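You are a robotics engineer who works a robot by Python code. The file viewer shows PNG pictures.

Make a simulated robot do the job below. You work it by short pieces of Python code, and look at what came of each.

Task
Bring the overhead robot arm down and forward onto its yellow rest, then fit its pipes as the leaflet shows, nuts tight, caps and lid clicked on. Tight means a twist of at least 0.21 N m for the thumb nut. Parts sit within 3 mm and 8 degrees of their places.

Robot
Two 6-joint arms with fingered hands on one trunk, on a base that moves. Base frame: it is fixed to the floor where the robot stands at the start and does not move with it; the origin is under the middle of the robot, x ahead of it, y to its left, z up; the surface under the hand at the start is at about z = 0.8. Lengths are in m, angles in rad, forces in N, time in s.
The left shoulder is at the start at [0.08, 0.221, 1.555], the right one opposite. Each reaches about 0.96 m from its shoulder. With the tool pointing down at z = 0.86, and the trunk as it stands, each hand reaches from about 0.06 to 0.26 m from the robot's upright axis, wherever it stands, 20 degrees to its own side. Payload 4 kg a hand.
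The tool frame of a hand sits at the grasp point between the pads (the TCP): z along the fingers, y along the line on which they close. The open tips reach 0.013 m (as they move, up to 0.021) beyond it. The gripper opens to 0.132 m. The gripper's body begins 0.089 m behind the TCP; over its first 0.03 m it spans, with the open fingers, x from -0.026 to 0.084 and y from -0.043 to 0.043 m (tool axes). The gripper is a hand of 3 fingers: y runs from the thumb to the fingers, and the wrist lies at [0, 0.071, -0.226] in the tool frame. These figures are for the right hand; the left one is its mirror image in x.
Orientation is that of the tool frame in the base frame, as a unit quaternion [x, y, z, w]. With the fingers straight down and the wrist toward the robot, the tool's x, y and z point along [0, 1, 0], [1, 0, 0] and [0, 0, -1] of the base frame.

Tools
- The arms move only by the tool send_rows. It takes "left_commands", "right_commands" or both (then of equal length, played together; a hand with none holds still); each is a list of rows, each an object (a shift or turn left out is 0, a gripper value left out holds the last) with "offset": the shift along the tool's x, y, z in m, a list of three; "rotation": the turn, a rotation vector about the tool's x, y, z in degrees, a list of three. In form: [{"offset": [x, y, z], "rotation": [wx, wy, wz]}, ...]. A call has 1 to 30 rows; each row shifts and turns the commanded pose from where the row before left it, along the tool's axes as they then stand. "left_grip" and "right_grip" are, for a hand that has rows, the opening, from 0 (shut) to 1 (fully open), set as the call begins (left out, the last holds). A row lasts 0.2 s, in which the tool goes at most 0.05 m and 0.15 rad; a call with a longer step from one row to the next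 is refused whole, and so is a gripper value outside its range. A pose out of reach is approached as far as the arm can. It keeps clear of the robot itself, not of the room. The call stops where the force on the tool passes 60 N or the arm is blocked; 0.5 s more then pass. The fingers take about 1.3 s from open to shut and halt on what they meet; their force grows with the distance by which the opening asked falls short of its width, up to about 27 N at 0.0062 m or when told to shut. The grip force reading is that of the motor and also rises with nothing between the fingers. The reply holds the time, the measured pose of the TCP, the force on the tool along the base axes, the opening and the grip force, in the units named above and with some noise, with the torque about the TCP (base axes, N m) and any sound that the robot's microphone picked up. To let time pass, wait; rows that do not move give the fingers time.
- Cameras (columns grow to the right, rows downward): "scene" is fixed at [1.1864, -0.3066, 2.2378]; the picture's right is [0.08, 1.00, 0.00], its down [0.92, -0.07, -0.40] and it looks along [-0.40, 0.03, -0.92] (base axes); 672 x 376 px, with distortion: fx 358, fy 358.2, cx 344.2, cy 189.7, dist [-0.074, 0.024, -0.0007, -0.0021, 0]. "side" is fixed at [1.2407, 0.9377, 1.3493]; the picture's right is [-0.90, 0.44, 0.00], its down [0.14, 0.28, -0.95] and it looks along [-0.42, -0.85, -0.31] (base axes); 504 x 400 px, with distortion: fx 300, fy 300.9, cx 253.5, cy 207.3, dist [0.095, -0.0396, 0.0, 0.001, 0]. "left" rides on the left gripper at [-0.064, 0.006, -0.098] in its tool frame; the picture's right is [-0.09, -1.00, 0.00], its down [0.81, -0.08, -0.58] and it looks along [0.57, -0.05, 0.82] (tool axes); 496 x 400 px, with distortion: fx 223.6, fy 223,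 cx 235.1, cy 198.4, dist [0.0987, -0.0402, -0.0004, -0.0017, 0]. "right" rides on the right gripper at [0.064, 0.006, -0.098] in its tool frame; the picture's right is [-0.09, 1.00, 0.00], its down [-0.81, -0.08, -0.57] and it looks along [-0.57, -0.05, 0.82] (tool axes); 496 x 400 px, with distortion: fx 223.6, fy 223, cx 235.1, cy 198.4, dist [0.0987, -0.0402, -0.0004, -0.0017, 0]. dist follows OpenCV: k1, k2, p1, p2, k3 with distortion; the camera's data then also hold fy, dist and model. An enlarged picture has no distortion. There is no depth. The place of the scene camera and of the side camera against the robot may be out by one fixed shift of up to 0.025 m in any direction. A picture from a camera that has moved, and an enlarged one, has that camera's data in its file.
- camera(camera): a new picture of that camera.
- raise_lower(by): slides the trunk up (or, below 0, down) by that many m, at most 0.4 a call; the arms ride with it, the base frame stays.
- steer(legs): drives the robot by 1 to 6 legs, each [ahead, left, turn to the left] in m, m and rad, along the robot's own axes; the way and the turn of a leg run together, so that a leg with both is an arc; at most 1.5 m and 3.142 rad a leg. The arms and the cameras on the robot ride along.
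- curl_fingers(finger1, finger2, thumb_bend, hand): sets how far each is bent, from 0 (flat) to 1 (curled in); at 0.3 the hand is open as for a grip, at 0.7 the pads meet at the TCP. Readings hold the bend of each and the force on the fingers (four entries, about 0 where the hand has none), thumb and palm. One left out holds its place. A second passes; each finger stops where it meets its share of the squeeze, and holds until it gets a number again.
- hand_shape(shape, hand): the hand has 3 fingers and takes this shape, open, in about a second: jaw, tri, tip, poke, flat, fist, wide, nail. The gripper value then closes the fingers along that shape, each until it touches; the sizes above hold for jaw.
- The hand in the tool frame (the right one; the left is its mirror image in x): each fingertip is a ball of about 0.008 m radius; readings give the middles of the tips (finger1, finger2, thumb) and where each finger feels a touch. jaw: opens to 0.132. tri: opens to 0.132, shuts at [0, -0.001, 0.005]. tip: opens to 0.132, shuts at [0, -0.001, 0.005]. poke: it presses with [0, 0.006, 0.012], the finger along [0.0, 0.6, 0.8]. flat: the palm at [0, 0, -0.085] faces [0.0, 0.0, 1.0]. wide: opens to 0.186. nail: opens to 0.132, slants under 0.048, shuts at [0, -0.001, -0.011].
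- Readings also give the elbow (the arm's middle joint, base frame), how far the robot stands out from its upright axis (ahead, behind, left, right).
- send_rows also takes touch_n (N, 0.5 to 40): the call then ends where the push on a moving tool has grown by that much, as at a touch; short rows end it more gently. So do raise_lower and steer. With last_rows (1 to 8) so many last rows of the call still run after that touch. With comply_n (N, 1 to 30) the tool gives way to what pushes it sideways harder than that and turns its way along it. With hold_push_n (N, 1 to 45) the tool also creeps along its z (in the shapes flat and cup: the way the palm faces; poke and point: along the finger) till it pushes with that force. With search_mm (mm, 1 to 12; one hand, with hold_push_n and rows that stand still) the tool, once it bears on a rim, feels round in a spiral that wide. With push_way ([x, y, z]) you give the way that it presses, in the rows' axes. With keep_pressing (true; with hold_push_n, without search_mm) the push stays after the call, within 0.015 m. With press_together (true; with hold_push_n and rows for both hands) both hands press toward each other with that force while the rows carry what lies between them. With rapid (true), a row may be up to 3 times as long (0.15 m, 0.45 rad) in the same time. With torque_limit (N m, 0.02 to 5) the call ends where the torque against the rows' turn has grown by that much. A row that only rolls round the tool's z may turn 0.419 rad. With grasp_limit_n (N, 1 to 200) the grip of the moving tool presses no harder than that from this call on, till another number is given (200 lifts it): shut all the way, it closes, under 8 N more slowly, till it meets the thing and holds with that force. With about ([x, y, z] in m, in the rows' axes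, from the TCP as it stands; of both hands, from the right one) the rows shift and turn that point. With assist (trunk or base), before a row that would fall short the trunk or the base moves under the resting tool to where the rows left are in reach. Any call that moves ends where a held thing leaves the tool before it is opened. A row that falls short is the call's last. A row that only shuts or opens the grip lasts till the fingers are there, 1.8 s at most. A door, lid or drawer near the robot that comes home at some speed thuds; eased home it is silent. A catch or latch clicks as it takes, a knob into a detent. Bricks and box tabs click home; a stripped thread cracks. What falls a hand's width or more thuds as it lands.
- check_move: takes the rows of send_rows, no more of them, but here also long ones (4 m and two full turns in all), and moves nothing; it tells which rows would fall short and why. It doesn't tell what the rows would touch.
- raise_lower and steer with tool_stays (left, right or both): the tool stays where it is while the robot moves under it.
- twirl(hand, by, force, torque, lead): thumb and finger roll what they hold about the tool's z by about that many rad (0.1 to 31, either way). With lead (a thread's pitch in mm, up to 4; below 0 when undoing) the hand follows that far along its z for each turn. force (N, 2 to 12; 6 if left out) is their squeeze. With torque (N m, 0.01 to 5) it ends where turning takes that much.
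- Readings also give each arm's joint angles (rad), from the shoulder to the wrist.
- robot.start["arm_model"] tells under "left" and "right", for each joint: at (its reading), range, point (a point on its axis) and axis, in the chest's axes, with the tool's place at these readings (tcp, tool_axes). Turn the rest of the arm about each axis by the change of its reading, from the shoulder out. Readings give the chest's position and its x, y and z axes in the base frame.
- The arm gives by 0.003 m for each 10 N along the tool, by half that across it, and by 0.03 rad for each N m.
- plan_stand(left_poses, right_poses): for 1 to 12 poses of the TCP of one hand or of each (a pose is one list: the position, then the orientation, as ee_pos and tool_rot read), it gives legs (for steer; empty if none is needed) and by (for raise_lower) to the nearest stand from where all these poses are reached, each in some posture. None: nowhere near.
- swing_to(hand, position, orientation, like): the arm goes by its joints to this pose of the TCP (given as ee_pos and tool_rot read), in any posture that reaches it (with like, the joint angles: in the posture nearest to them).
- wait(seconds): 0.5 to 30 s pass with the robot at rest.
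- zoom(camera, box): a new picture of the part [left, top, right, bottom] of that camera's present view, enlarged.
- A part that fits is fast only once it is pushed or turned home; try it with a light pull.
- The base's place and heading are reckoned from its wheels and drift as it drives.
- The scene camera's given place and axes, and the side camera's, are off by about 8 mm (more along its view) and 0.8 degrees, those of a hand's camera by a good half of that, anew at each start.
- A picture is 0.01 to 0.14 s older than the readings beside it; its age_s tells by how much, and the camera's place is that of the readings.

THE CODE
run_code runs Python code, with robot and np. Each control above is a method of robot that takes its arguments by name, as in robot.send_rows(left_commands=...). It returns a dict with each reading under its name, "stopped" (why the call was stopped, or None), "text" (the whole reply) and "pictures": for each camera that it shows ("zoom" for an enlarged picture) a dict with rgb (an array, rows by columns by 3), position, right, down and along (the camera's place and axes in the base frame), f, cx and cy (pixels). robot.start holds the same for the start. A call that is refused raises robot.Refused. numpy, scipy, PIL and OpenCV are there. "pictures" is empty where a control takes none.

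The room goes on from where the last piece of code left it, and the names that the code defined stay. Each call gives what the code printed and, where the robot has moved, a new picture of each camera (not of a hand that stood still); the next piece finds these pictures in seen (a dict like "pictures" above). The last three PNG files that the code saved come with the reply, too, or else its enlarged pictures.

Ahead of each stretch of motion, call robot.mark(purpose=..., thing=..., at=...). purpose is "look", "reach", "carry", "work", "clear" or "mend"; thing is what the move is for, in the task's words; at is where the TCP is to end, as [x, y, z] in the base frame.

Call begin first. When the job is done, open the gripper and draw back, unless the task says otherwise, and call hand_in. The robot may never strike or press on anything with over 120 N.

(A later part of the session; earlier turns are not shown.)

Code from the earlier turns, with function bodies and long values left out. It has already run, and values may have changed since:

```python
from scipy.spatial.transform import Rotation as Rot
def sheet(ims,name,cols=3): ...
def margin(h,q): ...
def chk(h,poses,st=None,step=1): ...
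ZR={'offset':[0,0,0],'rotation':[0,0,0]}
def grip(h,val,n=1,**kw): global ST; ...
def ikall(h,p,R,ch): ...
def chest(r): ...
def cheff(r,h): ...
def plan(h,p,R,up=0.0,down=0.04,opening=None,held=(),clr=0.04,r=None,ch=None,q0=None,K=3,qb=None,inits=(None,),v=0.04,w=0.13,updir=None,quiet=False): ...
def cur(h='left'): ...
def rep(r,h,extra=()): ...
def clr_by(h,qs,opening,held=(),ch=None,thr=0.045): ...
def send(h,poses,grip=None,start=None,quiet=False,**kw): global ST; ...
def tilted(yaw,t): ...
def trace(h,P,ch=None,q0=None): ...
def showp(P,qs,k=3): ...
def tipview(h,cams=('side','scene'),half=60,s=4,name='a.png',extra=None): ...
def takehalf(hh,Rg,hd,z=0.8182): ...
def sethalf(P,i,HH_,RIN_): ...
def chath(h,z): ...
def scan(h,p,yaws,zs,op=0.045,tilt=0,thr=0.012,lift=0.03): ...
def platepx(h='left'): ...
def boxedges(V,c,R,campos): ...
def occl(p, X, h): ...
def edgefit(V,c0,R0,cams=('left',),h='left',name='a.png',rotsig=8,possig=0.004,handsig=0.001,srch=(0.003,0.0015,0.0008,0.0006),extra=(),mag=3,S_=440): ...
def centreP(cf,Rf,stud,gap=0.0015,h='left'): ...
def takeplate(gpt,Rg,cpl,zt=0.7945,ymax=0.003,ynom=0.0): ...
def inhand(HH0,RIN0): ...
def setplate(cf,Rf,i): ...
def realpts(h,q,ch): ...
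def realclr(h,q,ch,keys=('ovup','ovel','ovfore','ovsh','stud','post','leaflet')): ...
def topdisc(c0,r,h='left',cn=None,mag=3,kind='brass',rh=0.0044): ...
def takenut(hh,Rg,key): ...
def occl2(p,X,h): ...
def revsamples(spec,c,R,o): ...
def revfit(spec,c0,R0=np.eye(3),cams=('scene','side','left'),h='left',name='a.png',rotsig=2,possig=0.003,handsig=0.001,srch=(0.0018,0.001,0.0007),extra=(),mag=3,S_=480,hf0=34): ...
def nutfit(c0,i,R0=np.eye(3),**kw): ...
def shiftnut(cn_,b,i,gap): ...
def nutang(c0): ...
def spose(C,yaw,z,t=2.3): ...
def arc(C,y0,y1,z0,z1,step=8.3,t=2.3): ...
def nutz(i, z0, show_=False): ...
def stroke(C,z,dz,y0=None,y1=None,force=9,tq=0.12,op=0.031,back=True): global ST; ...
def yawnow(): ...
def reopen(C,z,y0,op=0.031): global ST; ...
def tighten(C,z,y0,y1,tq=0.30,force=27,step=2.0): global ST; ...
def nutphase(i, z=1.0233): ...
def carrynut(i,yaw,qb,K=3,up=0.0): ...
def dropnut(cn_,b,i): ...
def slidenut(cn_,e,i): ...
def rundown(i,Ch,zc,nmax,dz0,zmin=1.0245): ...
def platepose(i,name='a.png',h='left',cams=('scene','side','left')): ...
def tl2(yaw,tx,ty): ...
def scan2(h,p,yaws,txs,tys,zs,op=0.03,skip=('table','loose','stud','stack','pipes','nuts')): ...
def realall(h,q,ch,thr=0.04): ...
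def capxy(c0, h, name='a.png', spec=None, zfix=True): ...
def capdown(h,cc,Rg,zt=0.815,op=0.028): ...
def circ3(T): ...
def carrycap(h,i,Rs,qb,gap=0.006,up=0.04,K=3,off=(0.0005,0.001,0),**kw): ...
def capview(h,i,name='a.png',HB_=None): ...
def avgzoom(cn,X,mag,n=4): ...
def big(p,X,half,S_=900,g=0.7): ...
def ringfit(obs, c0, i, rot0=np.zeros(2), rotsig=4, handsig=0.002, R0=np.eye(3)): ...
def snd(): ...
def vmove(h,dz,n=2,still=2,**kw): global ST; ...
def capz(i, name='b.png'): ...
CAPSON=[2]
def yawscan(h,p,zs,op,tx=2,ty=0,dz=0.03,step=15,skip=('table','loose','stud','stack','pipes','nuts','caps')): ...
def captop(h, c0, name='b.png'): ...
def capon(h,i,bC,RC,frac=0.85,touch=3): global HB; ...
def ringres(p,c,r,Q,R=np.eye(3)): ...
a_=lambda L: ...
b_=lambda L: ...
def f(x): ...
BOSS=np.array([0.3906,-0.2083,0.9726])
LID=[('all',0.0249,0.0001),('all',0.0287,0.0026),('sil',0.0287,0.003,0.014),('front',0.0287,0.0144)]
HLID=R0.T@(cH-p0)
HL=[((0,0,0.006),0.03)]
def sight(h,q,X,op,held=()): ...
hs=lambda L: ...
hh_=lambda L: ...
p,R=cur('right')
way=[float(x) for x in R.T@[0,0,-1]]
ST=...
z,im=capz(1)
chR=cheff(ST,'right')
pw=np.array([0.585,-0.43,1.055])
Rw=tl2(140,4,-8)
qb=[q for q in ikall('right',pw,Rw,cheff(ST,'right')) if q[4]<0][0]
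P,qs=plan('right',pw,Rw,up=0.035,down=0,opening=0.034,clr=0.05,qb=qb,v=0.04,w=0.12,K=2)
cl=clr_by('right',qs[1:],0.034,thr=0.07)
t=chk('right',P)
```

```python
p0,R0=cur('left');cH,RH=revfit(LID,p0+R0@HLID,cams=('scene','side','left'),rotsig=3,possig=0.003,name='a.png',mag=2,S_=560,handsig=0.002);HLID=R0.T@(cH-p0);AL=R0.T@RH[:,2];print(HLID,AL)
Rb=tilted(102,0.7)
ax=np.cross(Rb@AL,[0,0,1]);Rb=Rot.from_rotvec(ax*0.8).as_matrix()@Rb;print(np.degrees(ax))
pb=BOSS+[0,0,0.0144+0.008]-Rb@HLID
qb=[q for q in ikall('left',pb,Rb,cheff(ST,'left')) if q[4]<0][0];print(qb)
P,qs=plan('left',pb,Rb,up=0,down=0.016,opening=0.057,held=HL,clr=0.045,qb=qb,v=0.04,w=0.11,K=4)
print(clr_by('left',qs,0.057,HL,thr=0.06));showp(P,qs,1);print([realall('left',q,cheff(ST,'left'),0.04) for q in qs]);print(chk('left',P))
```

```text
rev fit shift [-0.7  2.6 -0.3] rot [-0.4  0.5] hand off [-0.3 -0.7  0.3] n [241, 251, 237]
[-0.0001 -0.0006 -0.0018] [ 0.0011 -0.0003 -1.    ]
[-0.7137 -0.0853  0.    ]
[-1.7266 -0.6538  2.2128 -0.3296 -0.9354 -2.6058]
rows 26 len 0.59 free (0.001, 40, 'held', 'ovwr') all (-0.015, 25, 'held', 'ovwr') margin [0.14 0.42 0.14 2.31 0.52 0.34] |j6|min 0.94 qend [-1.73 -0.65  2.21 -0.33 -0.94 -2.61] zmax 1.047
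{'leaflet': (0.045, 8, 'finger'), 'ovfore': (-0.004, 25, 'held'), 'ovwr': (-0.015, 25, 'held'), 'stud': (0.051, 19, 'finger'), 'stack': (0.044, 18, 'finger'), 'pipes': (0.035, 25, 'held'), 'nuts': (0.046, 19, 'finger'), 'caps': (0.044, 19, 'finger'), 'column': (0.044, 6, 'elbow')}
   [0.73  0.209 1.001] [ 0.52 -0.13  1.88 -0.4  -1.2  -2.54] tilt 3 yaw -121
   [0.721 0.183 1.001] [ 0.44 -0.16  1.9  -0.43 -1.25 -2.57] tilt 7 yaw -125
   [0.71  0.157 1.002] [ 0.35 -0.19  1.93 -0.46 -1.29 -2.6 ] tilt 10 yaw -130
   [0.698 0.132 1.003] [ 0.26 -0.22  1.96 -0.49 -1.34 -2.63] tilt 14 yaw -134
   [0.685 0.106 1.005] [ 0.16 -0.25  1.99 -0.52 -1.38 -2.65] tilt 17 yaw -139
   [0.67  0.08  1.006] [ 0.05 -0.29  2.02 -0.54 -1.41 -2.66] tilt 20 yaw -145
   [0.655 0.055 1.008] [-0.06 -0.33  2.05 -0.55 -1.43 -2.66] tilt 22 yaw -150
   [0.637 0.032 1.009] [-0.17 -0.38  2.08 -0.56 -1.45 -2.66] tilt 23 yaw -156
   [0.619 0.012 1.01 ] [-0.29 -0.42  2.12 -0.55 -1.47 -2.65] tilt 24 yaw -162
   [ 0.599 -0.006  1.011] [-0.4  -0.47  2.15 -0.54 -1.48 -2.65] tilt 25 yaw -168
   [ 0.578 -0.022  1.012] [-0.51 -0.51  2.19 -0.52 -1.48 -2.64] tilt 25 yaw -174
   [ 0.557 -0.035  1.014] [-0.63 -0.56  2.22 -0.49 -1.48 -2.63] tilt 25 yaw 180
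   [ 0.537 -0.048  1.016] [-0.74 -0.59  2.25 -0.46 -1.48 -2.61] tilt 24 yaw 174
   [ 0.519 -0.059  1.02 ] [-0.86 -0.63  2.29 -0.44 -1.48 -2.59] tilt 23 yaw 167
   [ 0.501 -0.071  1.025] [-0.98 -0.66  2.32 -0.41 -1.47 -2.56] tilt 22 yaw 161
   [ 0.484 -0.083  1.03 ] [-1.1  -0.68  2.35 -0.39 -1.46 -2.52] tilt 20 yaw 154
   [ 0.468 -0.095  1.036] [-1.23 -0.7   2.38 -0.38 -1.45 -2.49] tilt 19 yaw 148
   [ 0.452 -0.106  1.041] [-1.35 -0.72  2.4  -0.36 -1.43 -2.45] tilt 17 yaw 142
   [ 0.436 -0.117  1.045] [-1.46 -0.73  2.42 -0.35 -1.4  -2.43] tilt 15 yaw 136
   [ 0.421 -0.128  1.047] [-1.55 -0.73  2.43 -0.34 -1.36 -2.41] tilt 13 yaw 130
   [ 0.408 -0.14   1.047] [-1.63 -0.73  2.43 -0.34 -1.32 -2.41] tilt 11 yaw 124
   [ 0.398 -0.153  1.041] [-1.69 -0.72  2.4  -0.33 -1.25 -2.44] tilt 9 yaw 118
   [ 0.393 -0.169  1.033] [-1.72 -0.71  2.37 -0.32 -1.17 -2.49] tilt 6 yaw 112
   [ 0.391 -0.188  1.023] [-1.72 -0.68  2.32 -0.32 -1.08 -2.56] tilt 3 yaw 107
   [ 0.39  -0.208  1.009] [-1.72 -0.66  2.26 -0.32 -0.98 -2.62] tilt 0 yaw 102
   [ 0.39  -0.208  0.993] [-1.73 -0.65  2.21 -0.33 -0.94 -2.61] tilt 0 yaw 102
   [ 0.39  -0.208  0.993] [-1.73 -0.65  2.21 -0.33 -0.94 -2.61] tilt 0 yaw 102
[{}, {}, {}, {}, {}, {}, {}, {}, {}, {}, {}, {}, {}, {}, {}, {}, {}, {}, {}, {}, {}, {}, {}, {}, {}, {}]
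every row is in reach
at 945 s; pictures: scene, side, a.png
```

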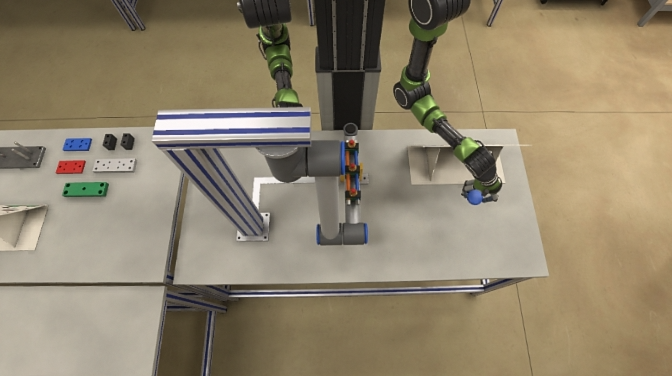

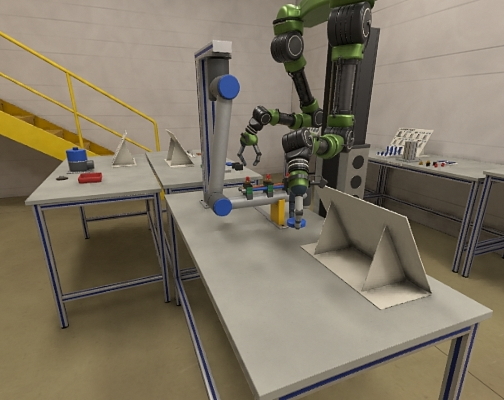

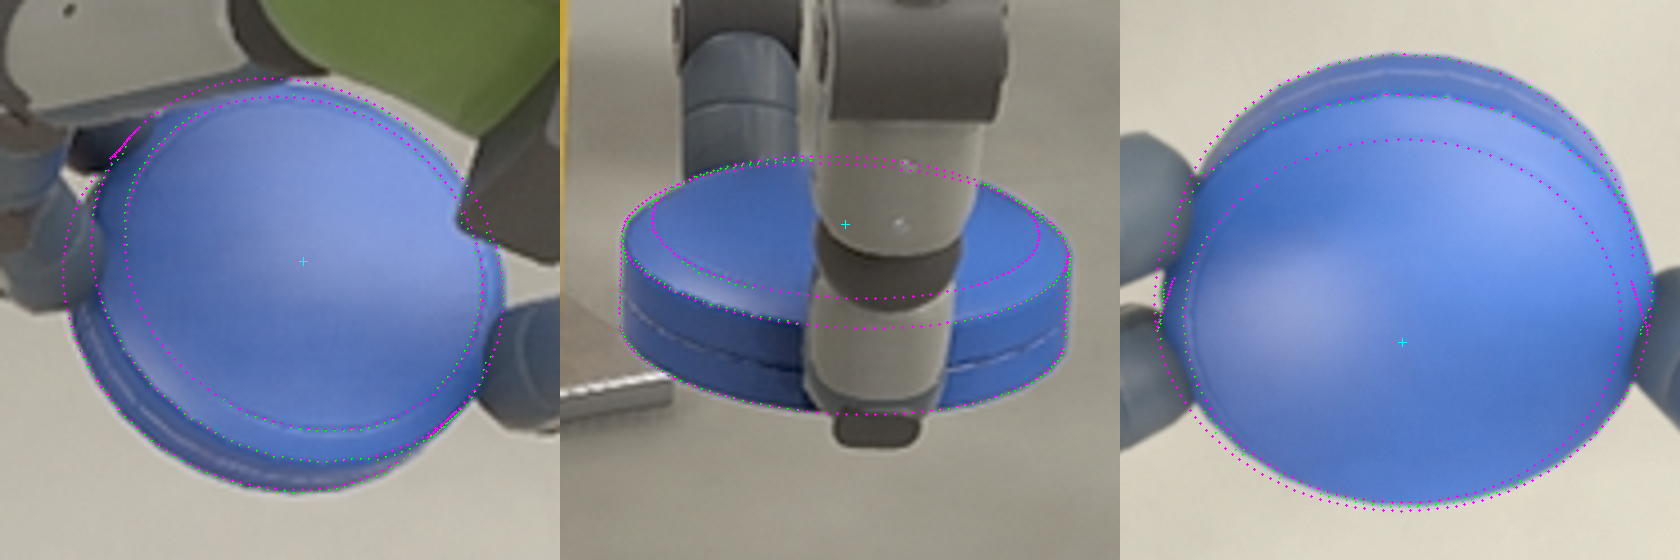

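```python
robot.mark(purpose='carry',thing='blue lid',at=[float(x) for x in pb-[0,0,0.013]])
send('left',P);print(ST['left_finger forces'],ST['left_touch'],snd(),chest(ST)[0])
p0,R0=cur('left');cH,RH=revfit(LID,p0+R0@HLID,cams=('scene','side','left'),rotsig=2,possig=0.003,name='a.png',mag=2,S_=560,handsig=0.002,extra=[BOSS]);print('lid bottom - boss top',((cH-RH[:,2]*0.0144-BOSS)*1000).round(1),RH[:,2],R0.T@(cH-p0))
m=BOSS+[0,0,0.006];pS=avgzoom('side',m,6);pH=avgzoom('left',m,2,1);pC=avgzoom('scene',m,6);sheet([big(pS,m,50),big(pH,m,150)],'b.png',2)
```

```text
t 951.5 | left [ 0.3889 -0.2063  0.9914] F [-0.9, -0.2, -0.9] mean None M [-0.02, -0.02, 0.0] w 0.0501 gf 14.5 | 
   at [ 0.3899 -0.2052  0.9911] err [-0.5  2.5 -2.1] mm [ 0.18 -0.16  0.05] deg
[6.4, 6.8, 0.1, 0.0, 12.7, 0.1] [[-0.0088, 0.0257, 0.0054], [0.009, 0.0269, 0.0043], [-0.0002, -0.0284, 0.0032]] [] [ 0.3134 -0.214   1.5826]
rev fit shift [-0.9 -0.3  0.3] rot [-1.1  0.1] hand off [ 1.   0.6 -0.1] n [239, 200, 252]
lid bottom - boss top [-1.4  1.9  6.2] [0.0019 0.02   0.9998] [ 0.0009 -0.0007 -0.0021]
at 951 s; pictures: scene, left, side, a.png, b.png
```

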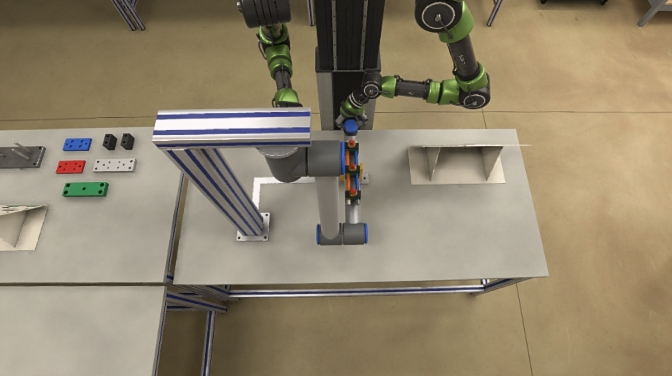

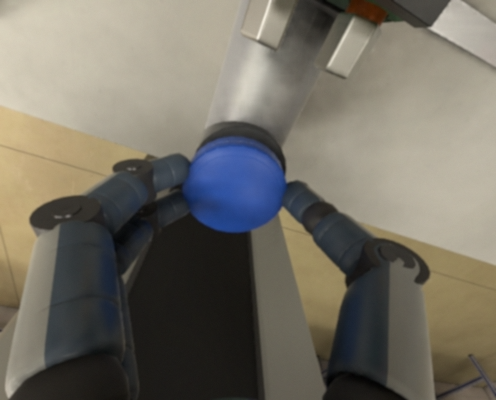

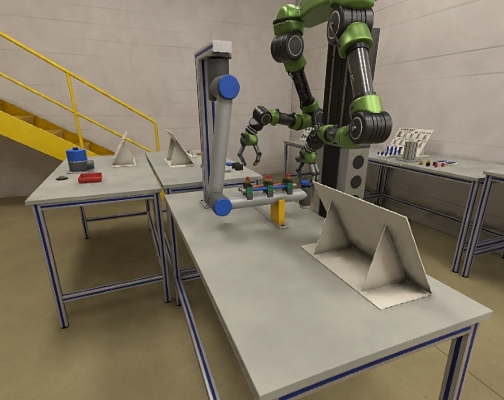

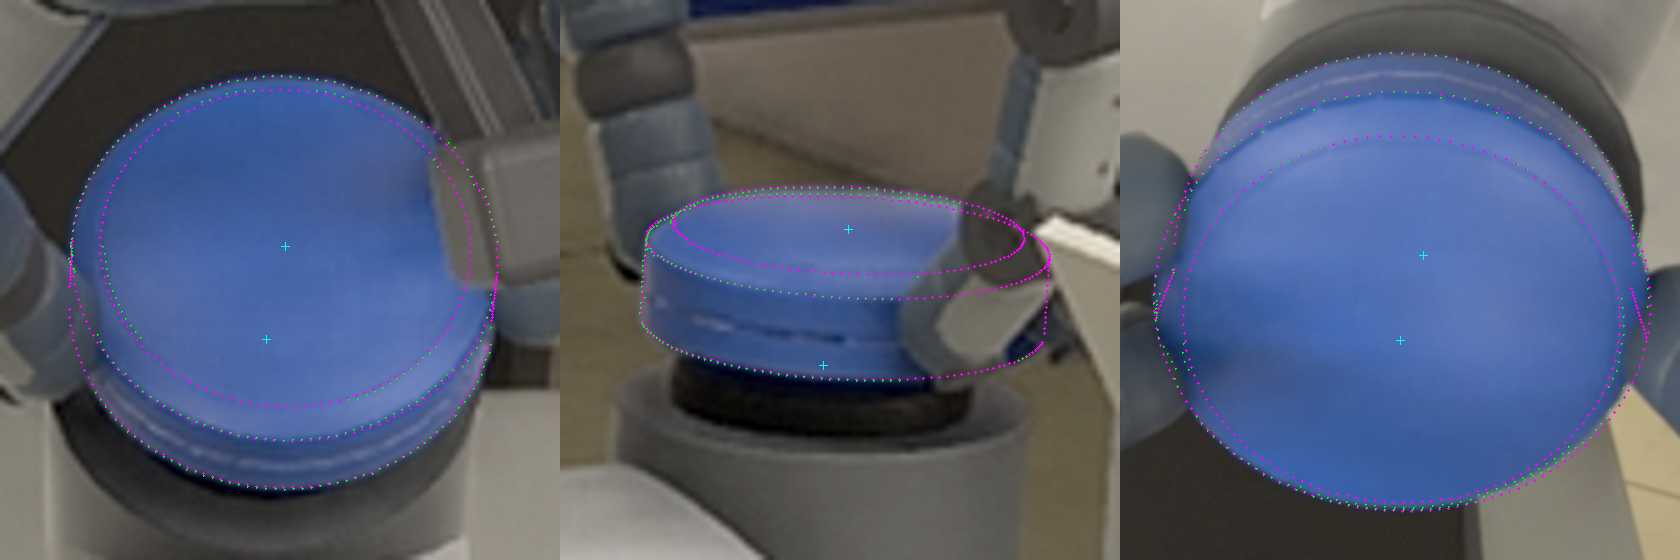

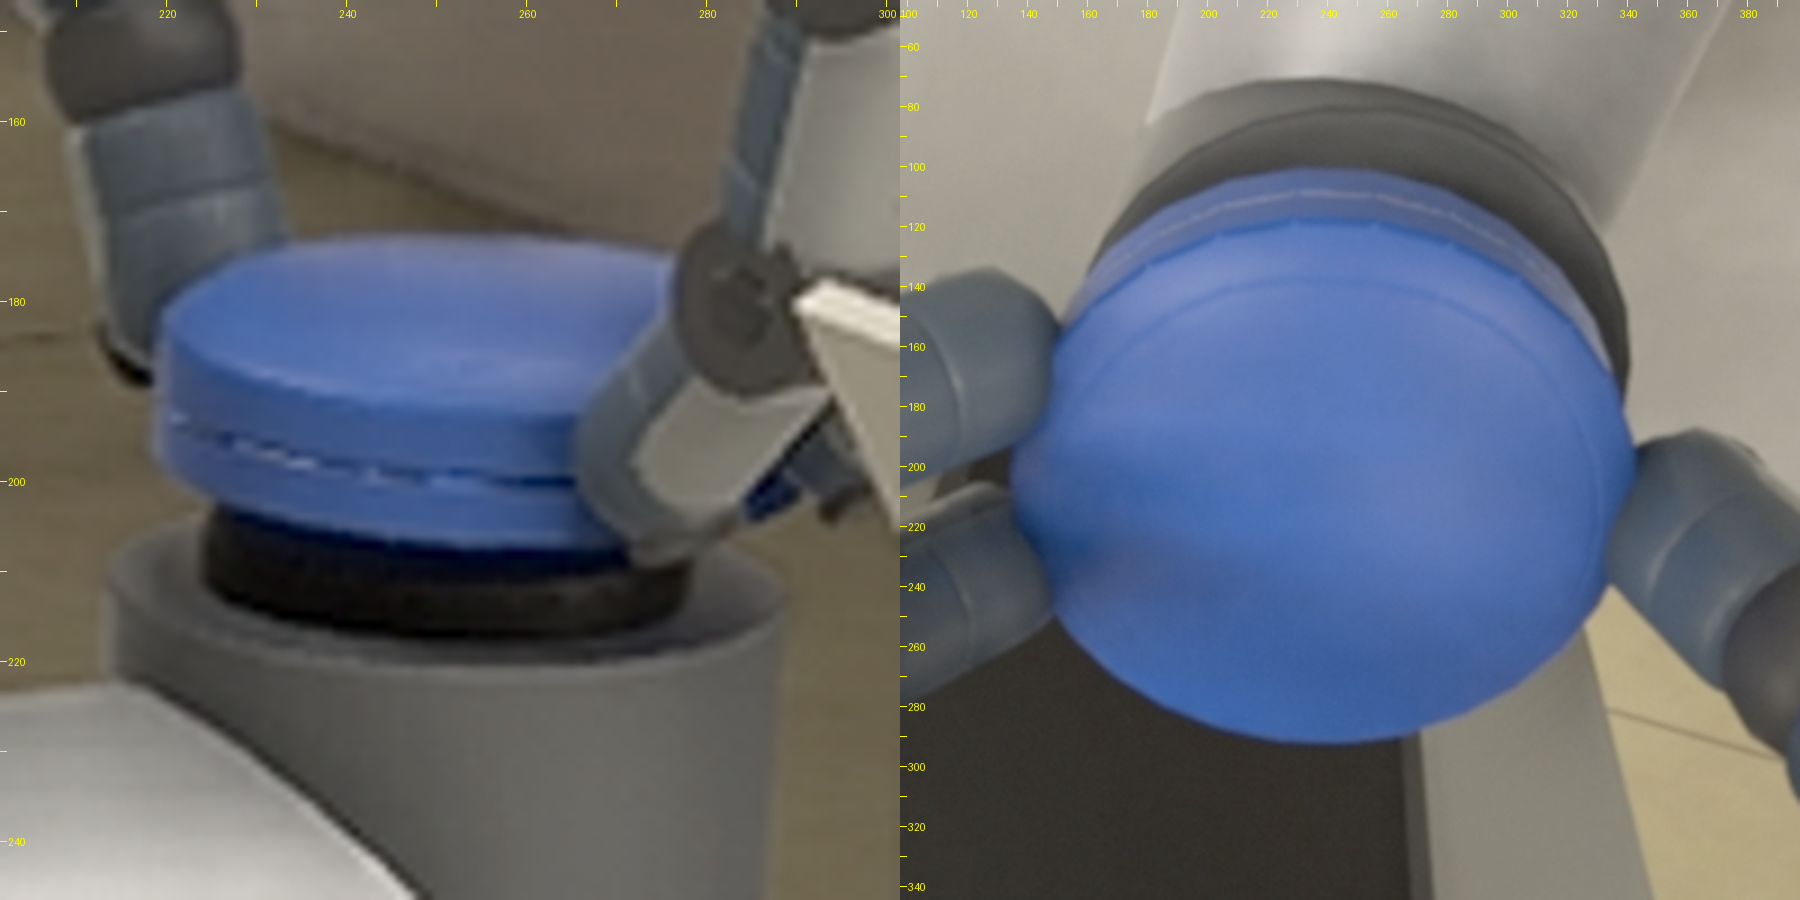

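```python
e=np.array([-0.0017,0.0021,0.0062]);p0,R0=cur('left');ax=np.cross(RH[:,2],[0,0,1]);R1=Rot.from_rotvec(0.8*ax).as_matrix()@R0
hb=R0.T@(cH-RH[:,2]*0.0144-p0);b0=p0+R0@hb;bt=b0-e*[1,1,0]
P=[((b0+bt)/2-[0,0,0.0006]-R1@hb,R1),(bt-[0,0,0.0014]-R1@hb,R1)]+[(bt-[0,0,0.003+0.0019*k]-R1@hb,R1) for k in range(0,7)]
print(min(margin('left',q).min() for q in trace('left',P)))
send('left',P,start=(p0,R0),touch_n=3.5);print(ST['left_finger forces'],snd())
def lidview():
    p0,R0=cur('left');c,R=revfit(LID,p0+R0@HLID if ST['left_width']<0.06 else BOSS+[0,0,0.0095],cams=('scene','side','left'),rotsig=2,possig=0.003,name='a.png',mag=2,S_=560,handsig=0.002,extra=[BOSS]);print('lid bottom - boss top',((c-R[:,2]*0.0144-BOSS)*1000).round(1),R[:,2].round(3),R0.T@(c-p0))
    m=BOSS+[0,0,0.002];sheet([big(avgzoom('side',m,6),m,50),big(avgzoom('scene',m,6),m,50)],'b.png',2);return c,R
cH,RH=lidview()
```

```text
0.15085511030168997
t 954.0 | left [ 0.3924 -0.2089  0.9815] F [-0.8, -0.6, 1.1] mean None M [-0.05, 0.01, 0.02] w 0.0501 gf 13.6 | stopped in row 9 (left hand): the force on the tool changed by as much as was asked; the commanded pose now lies on the row's line, as far along as the tool got
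   at [ 0.3911 -0.2092  0.981 ] err [-0.5 -1.7  4.3] mm [-0.36  0.16 -0.04] deg
[6.5, 7.5, 0.0, 0.1, 13.8, 0.1] []
rev fit shift [-0.2  0.7  0.6] rot [-0.5  0.4] hand off [ 0.4 -0.3 -0.1] n [258, 202, 248]
lid bottom - boss top [ 0.4 -0.9 -3.6] [0.007 0.008 1.   ] [-0.      0.0001 -0.0023]
at 954 s; pictures: scene, left, side, a.png, b.png
```

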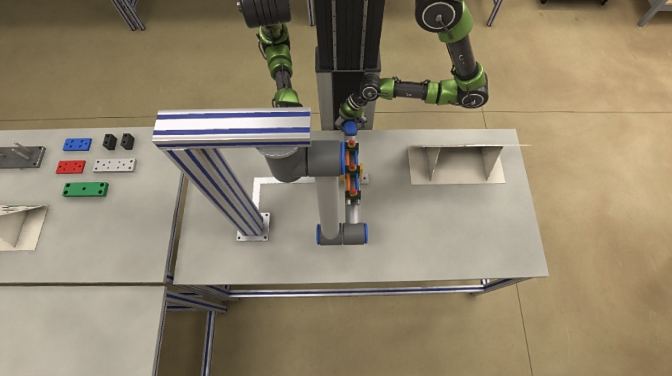

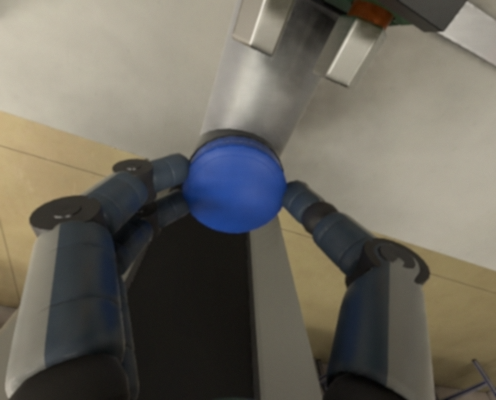

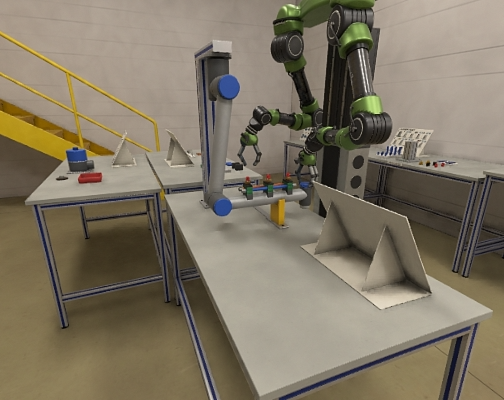

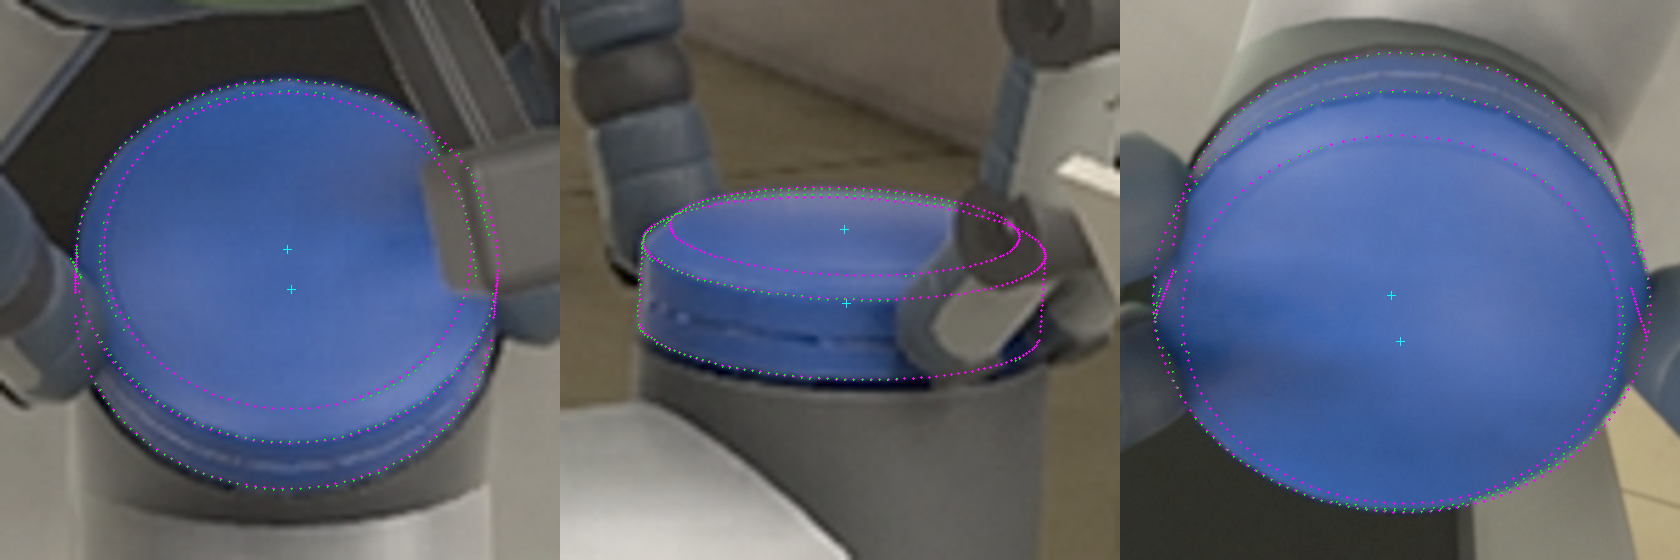

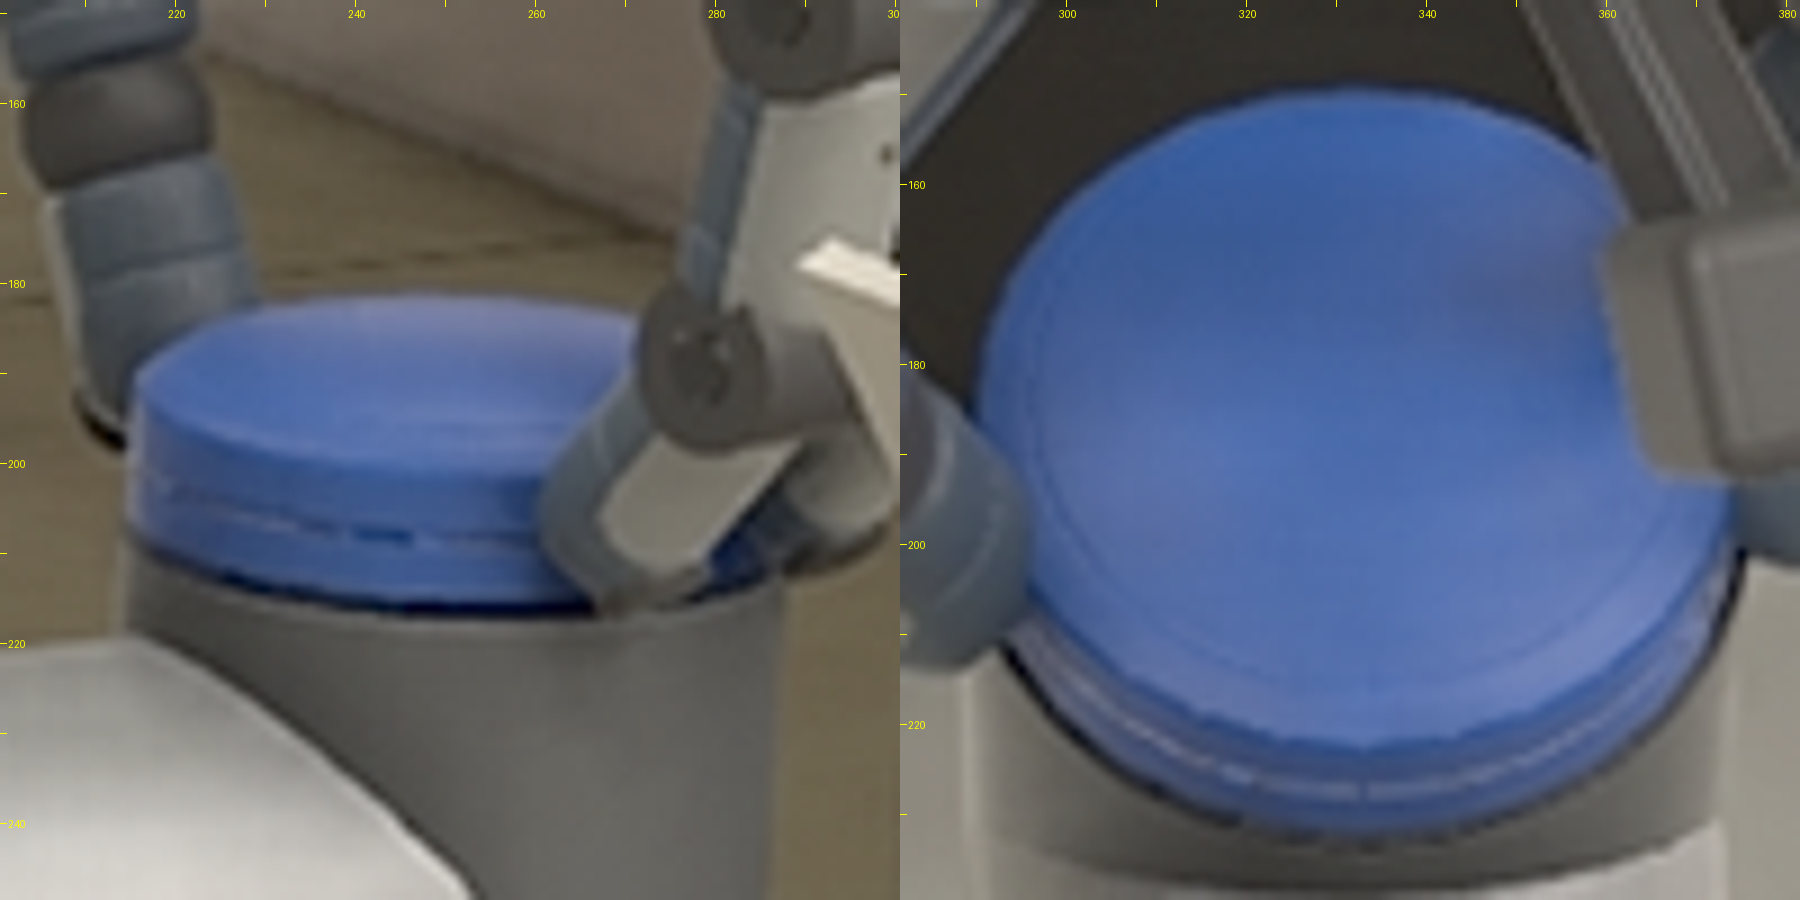

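```python
robot.mark(purpose='work',thing='blue lid',at=[0.3911,-0.2088,0.979])
p,R=cur('left');way=[float(x) for x in R.T@[0,0,-1]]
ST=robot.send_rows(left_commands=[dict(ZR) for _ in range(9)],left_grip=0.0,grasp_limit_n=27,hold_push_n=16,push_way=way);rep(ST,'left',('finger forces','fingertips','touch'));print(snd())
cH,RH=lidview()
```

```text
t 956.0 | left [ 0.3901 -0.2103  0.9796] F [0.8, 1.2, 15.3] mean [0.63, 0.84, 12.62] M [0.09, 0.02, -0.02] w 0.0499 gf 27.2 ('finger forces', [14.9, 15.2, 0.1, 0.1, 27.8, 0.0]) ('fingertips', [[-0.0122, 0.0317, 0.0049], [0.012, 0.032, 0.0048], [-0.0002, -0.0332, 0.0035]]) ('touch', [[-0.0092, 0.0265, 0.0041], [0.0097, 0.0279, 0.0053], [-0.0002, -0.0284, 0.0036]]) | heard: snap
['heard: snap']
rev fit shift [-0.8  0.5  1.3] rot [0.  1.3] hand off [ 0.8  0.3 -0. ] n [250, 198, 237]
lid bottom - boss top [ 0.2 -1.4 -5. ] [ 0.023 -0.     1.   ] [ 0.0006  0.0001 -0.0031]
at 956 s; pictures: scene, side, a.png, b.png
```

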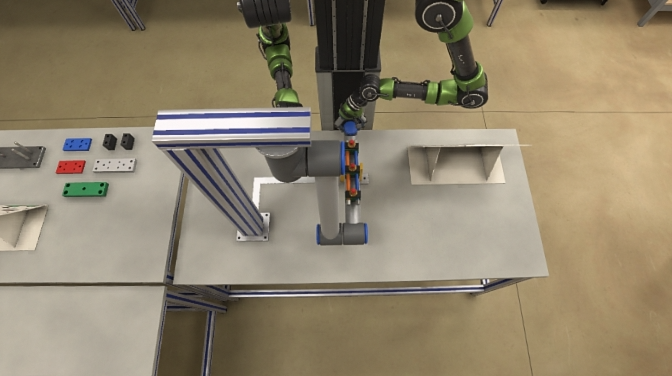

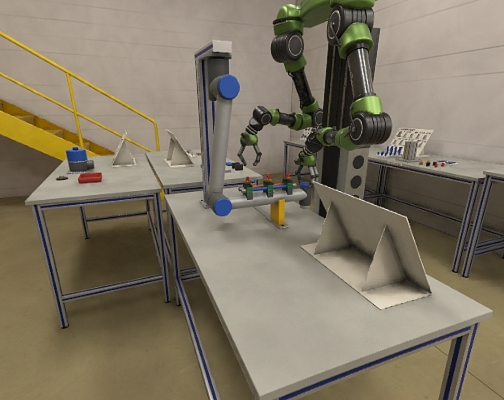

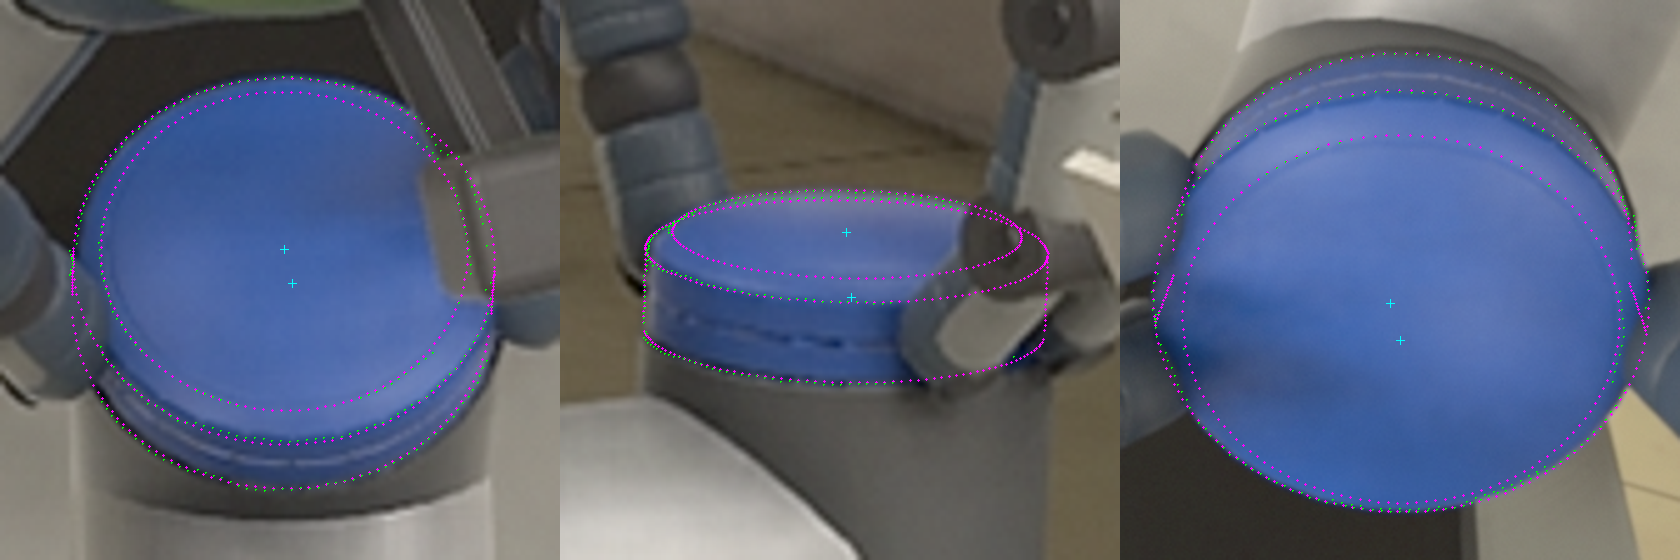

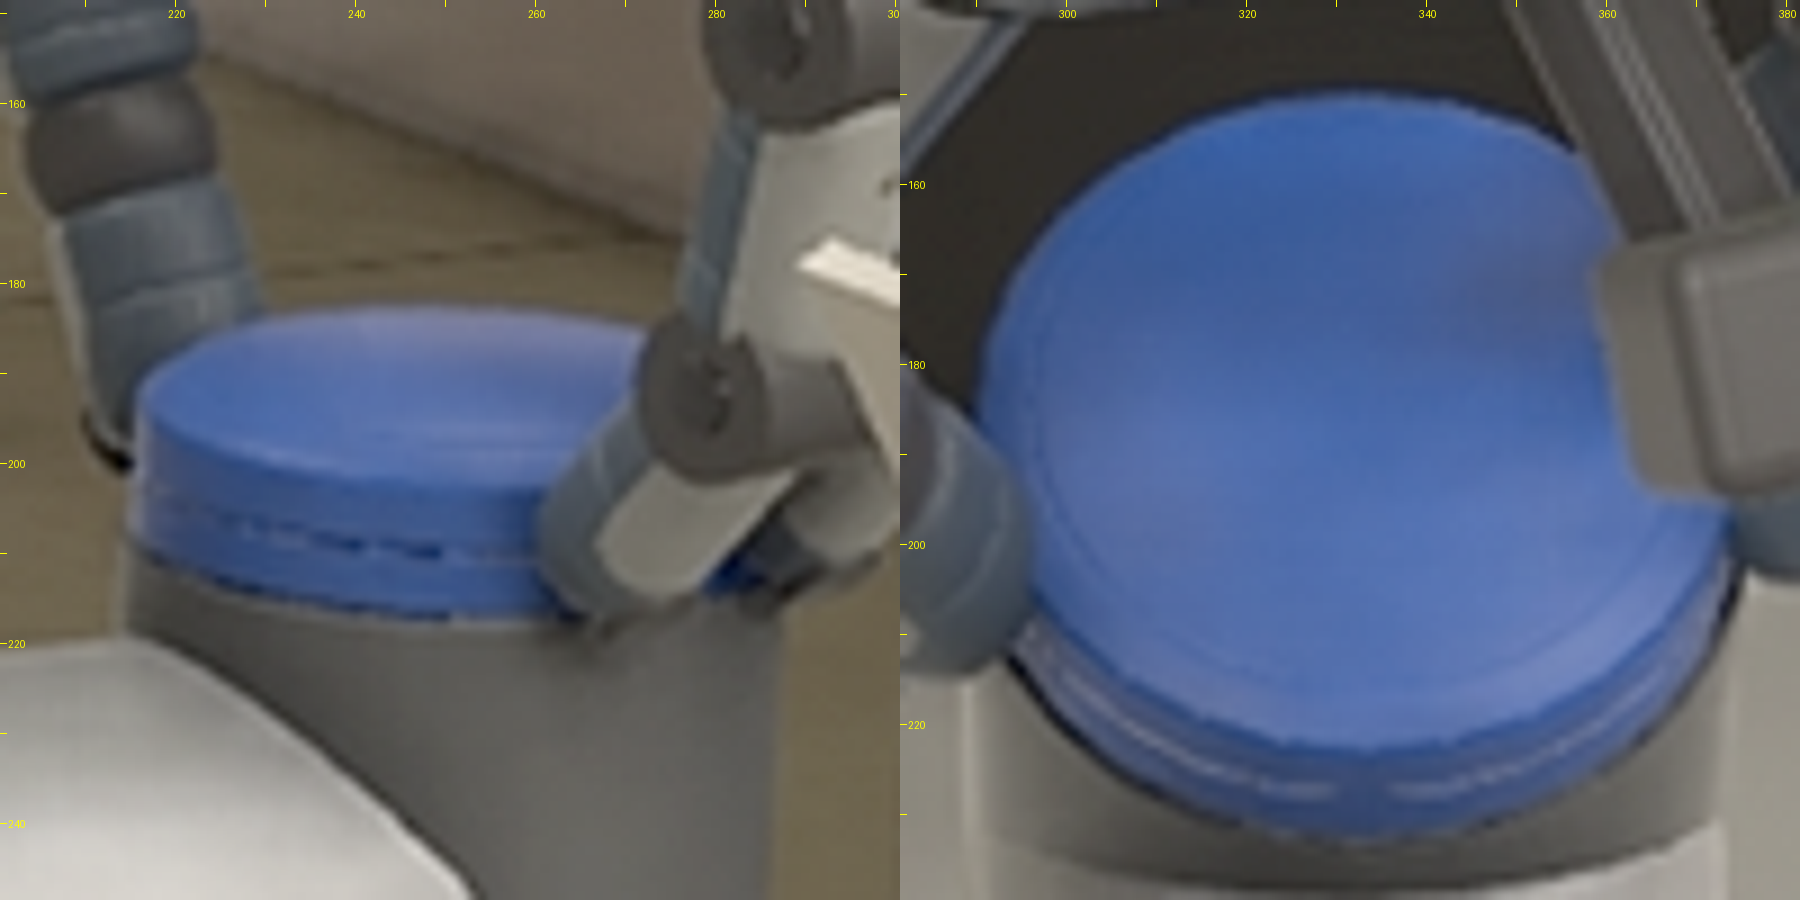

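```python
vmove('left',0.0078,n=7,still=3,left_grip=0.0,grasp_limit_n=20)
cH,RH=lidview()
```

```text
t 958.0 | left [ 0.3916 -0.2088  0.9797] F [-1.4, -1.7, -3.8] mean [-1.0, -0.24, -2.69] M [0.0, 0.0, -0.01] w 0.0499 gf 19.7 ('finger forces', [10.0, 10.5, 0.0, 0.1, 19.7, 0.1]) | 
   dz 1.4 []
rev fit shift [-1.   1.2  0.1] rot [-1.   0.2] hand off [ 1.5 -0.5  1.3] n [245, 200, 245]
lid bottom - boss top [ 0.1 -0.7 -4.9] [0.004 0.017 1.   ] [ 0.0007  0.0007 -0.0019]
at 958 s; pictures: scene, side, a.png, b.png
```

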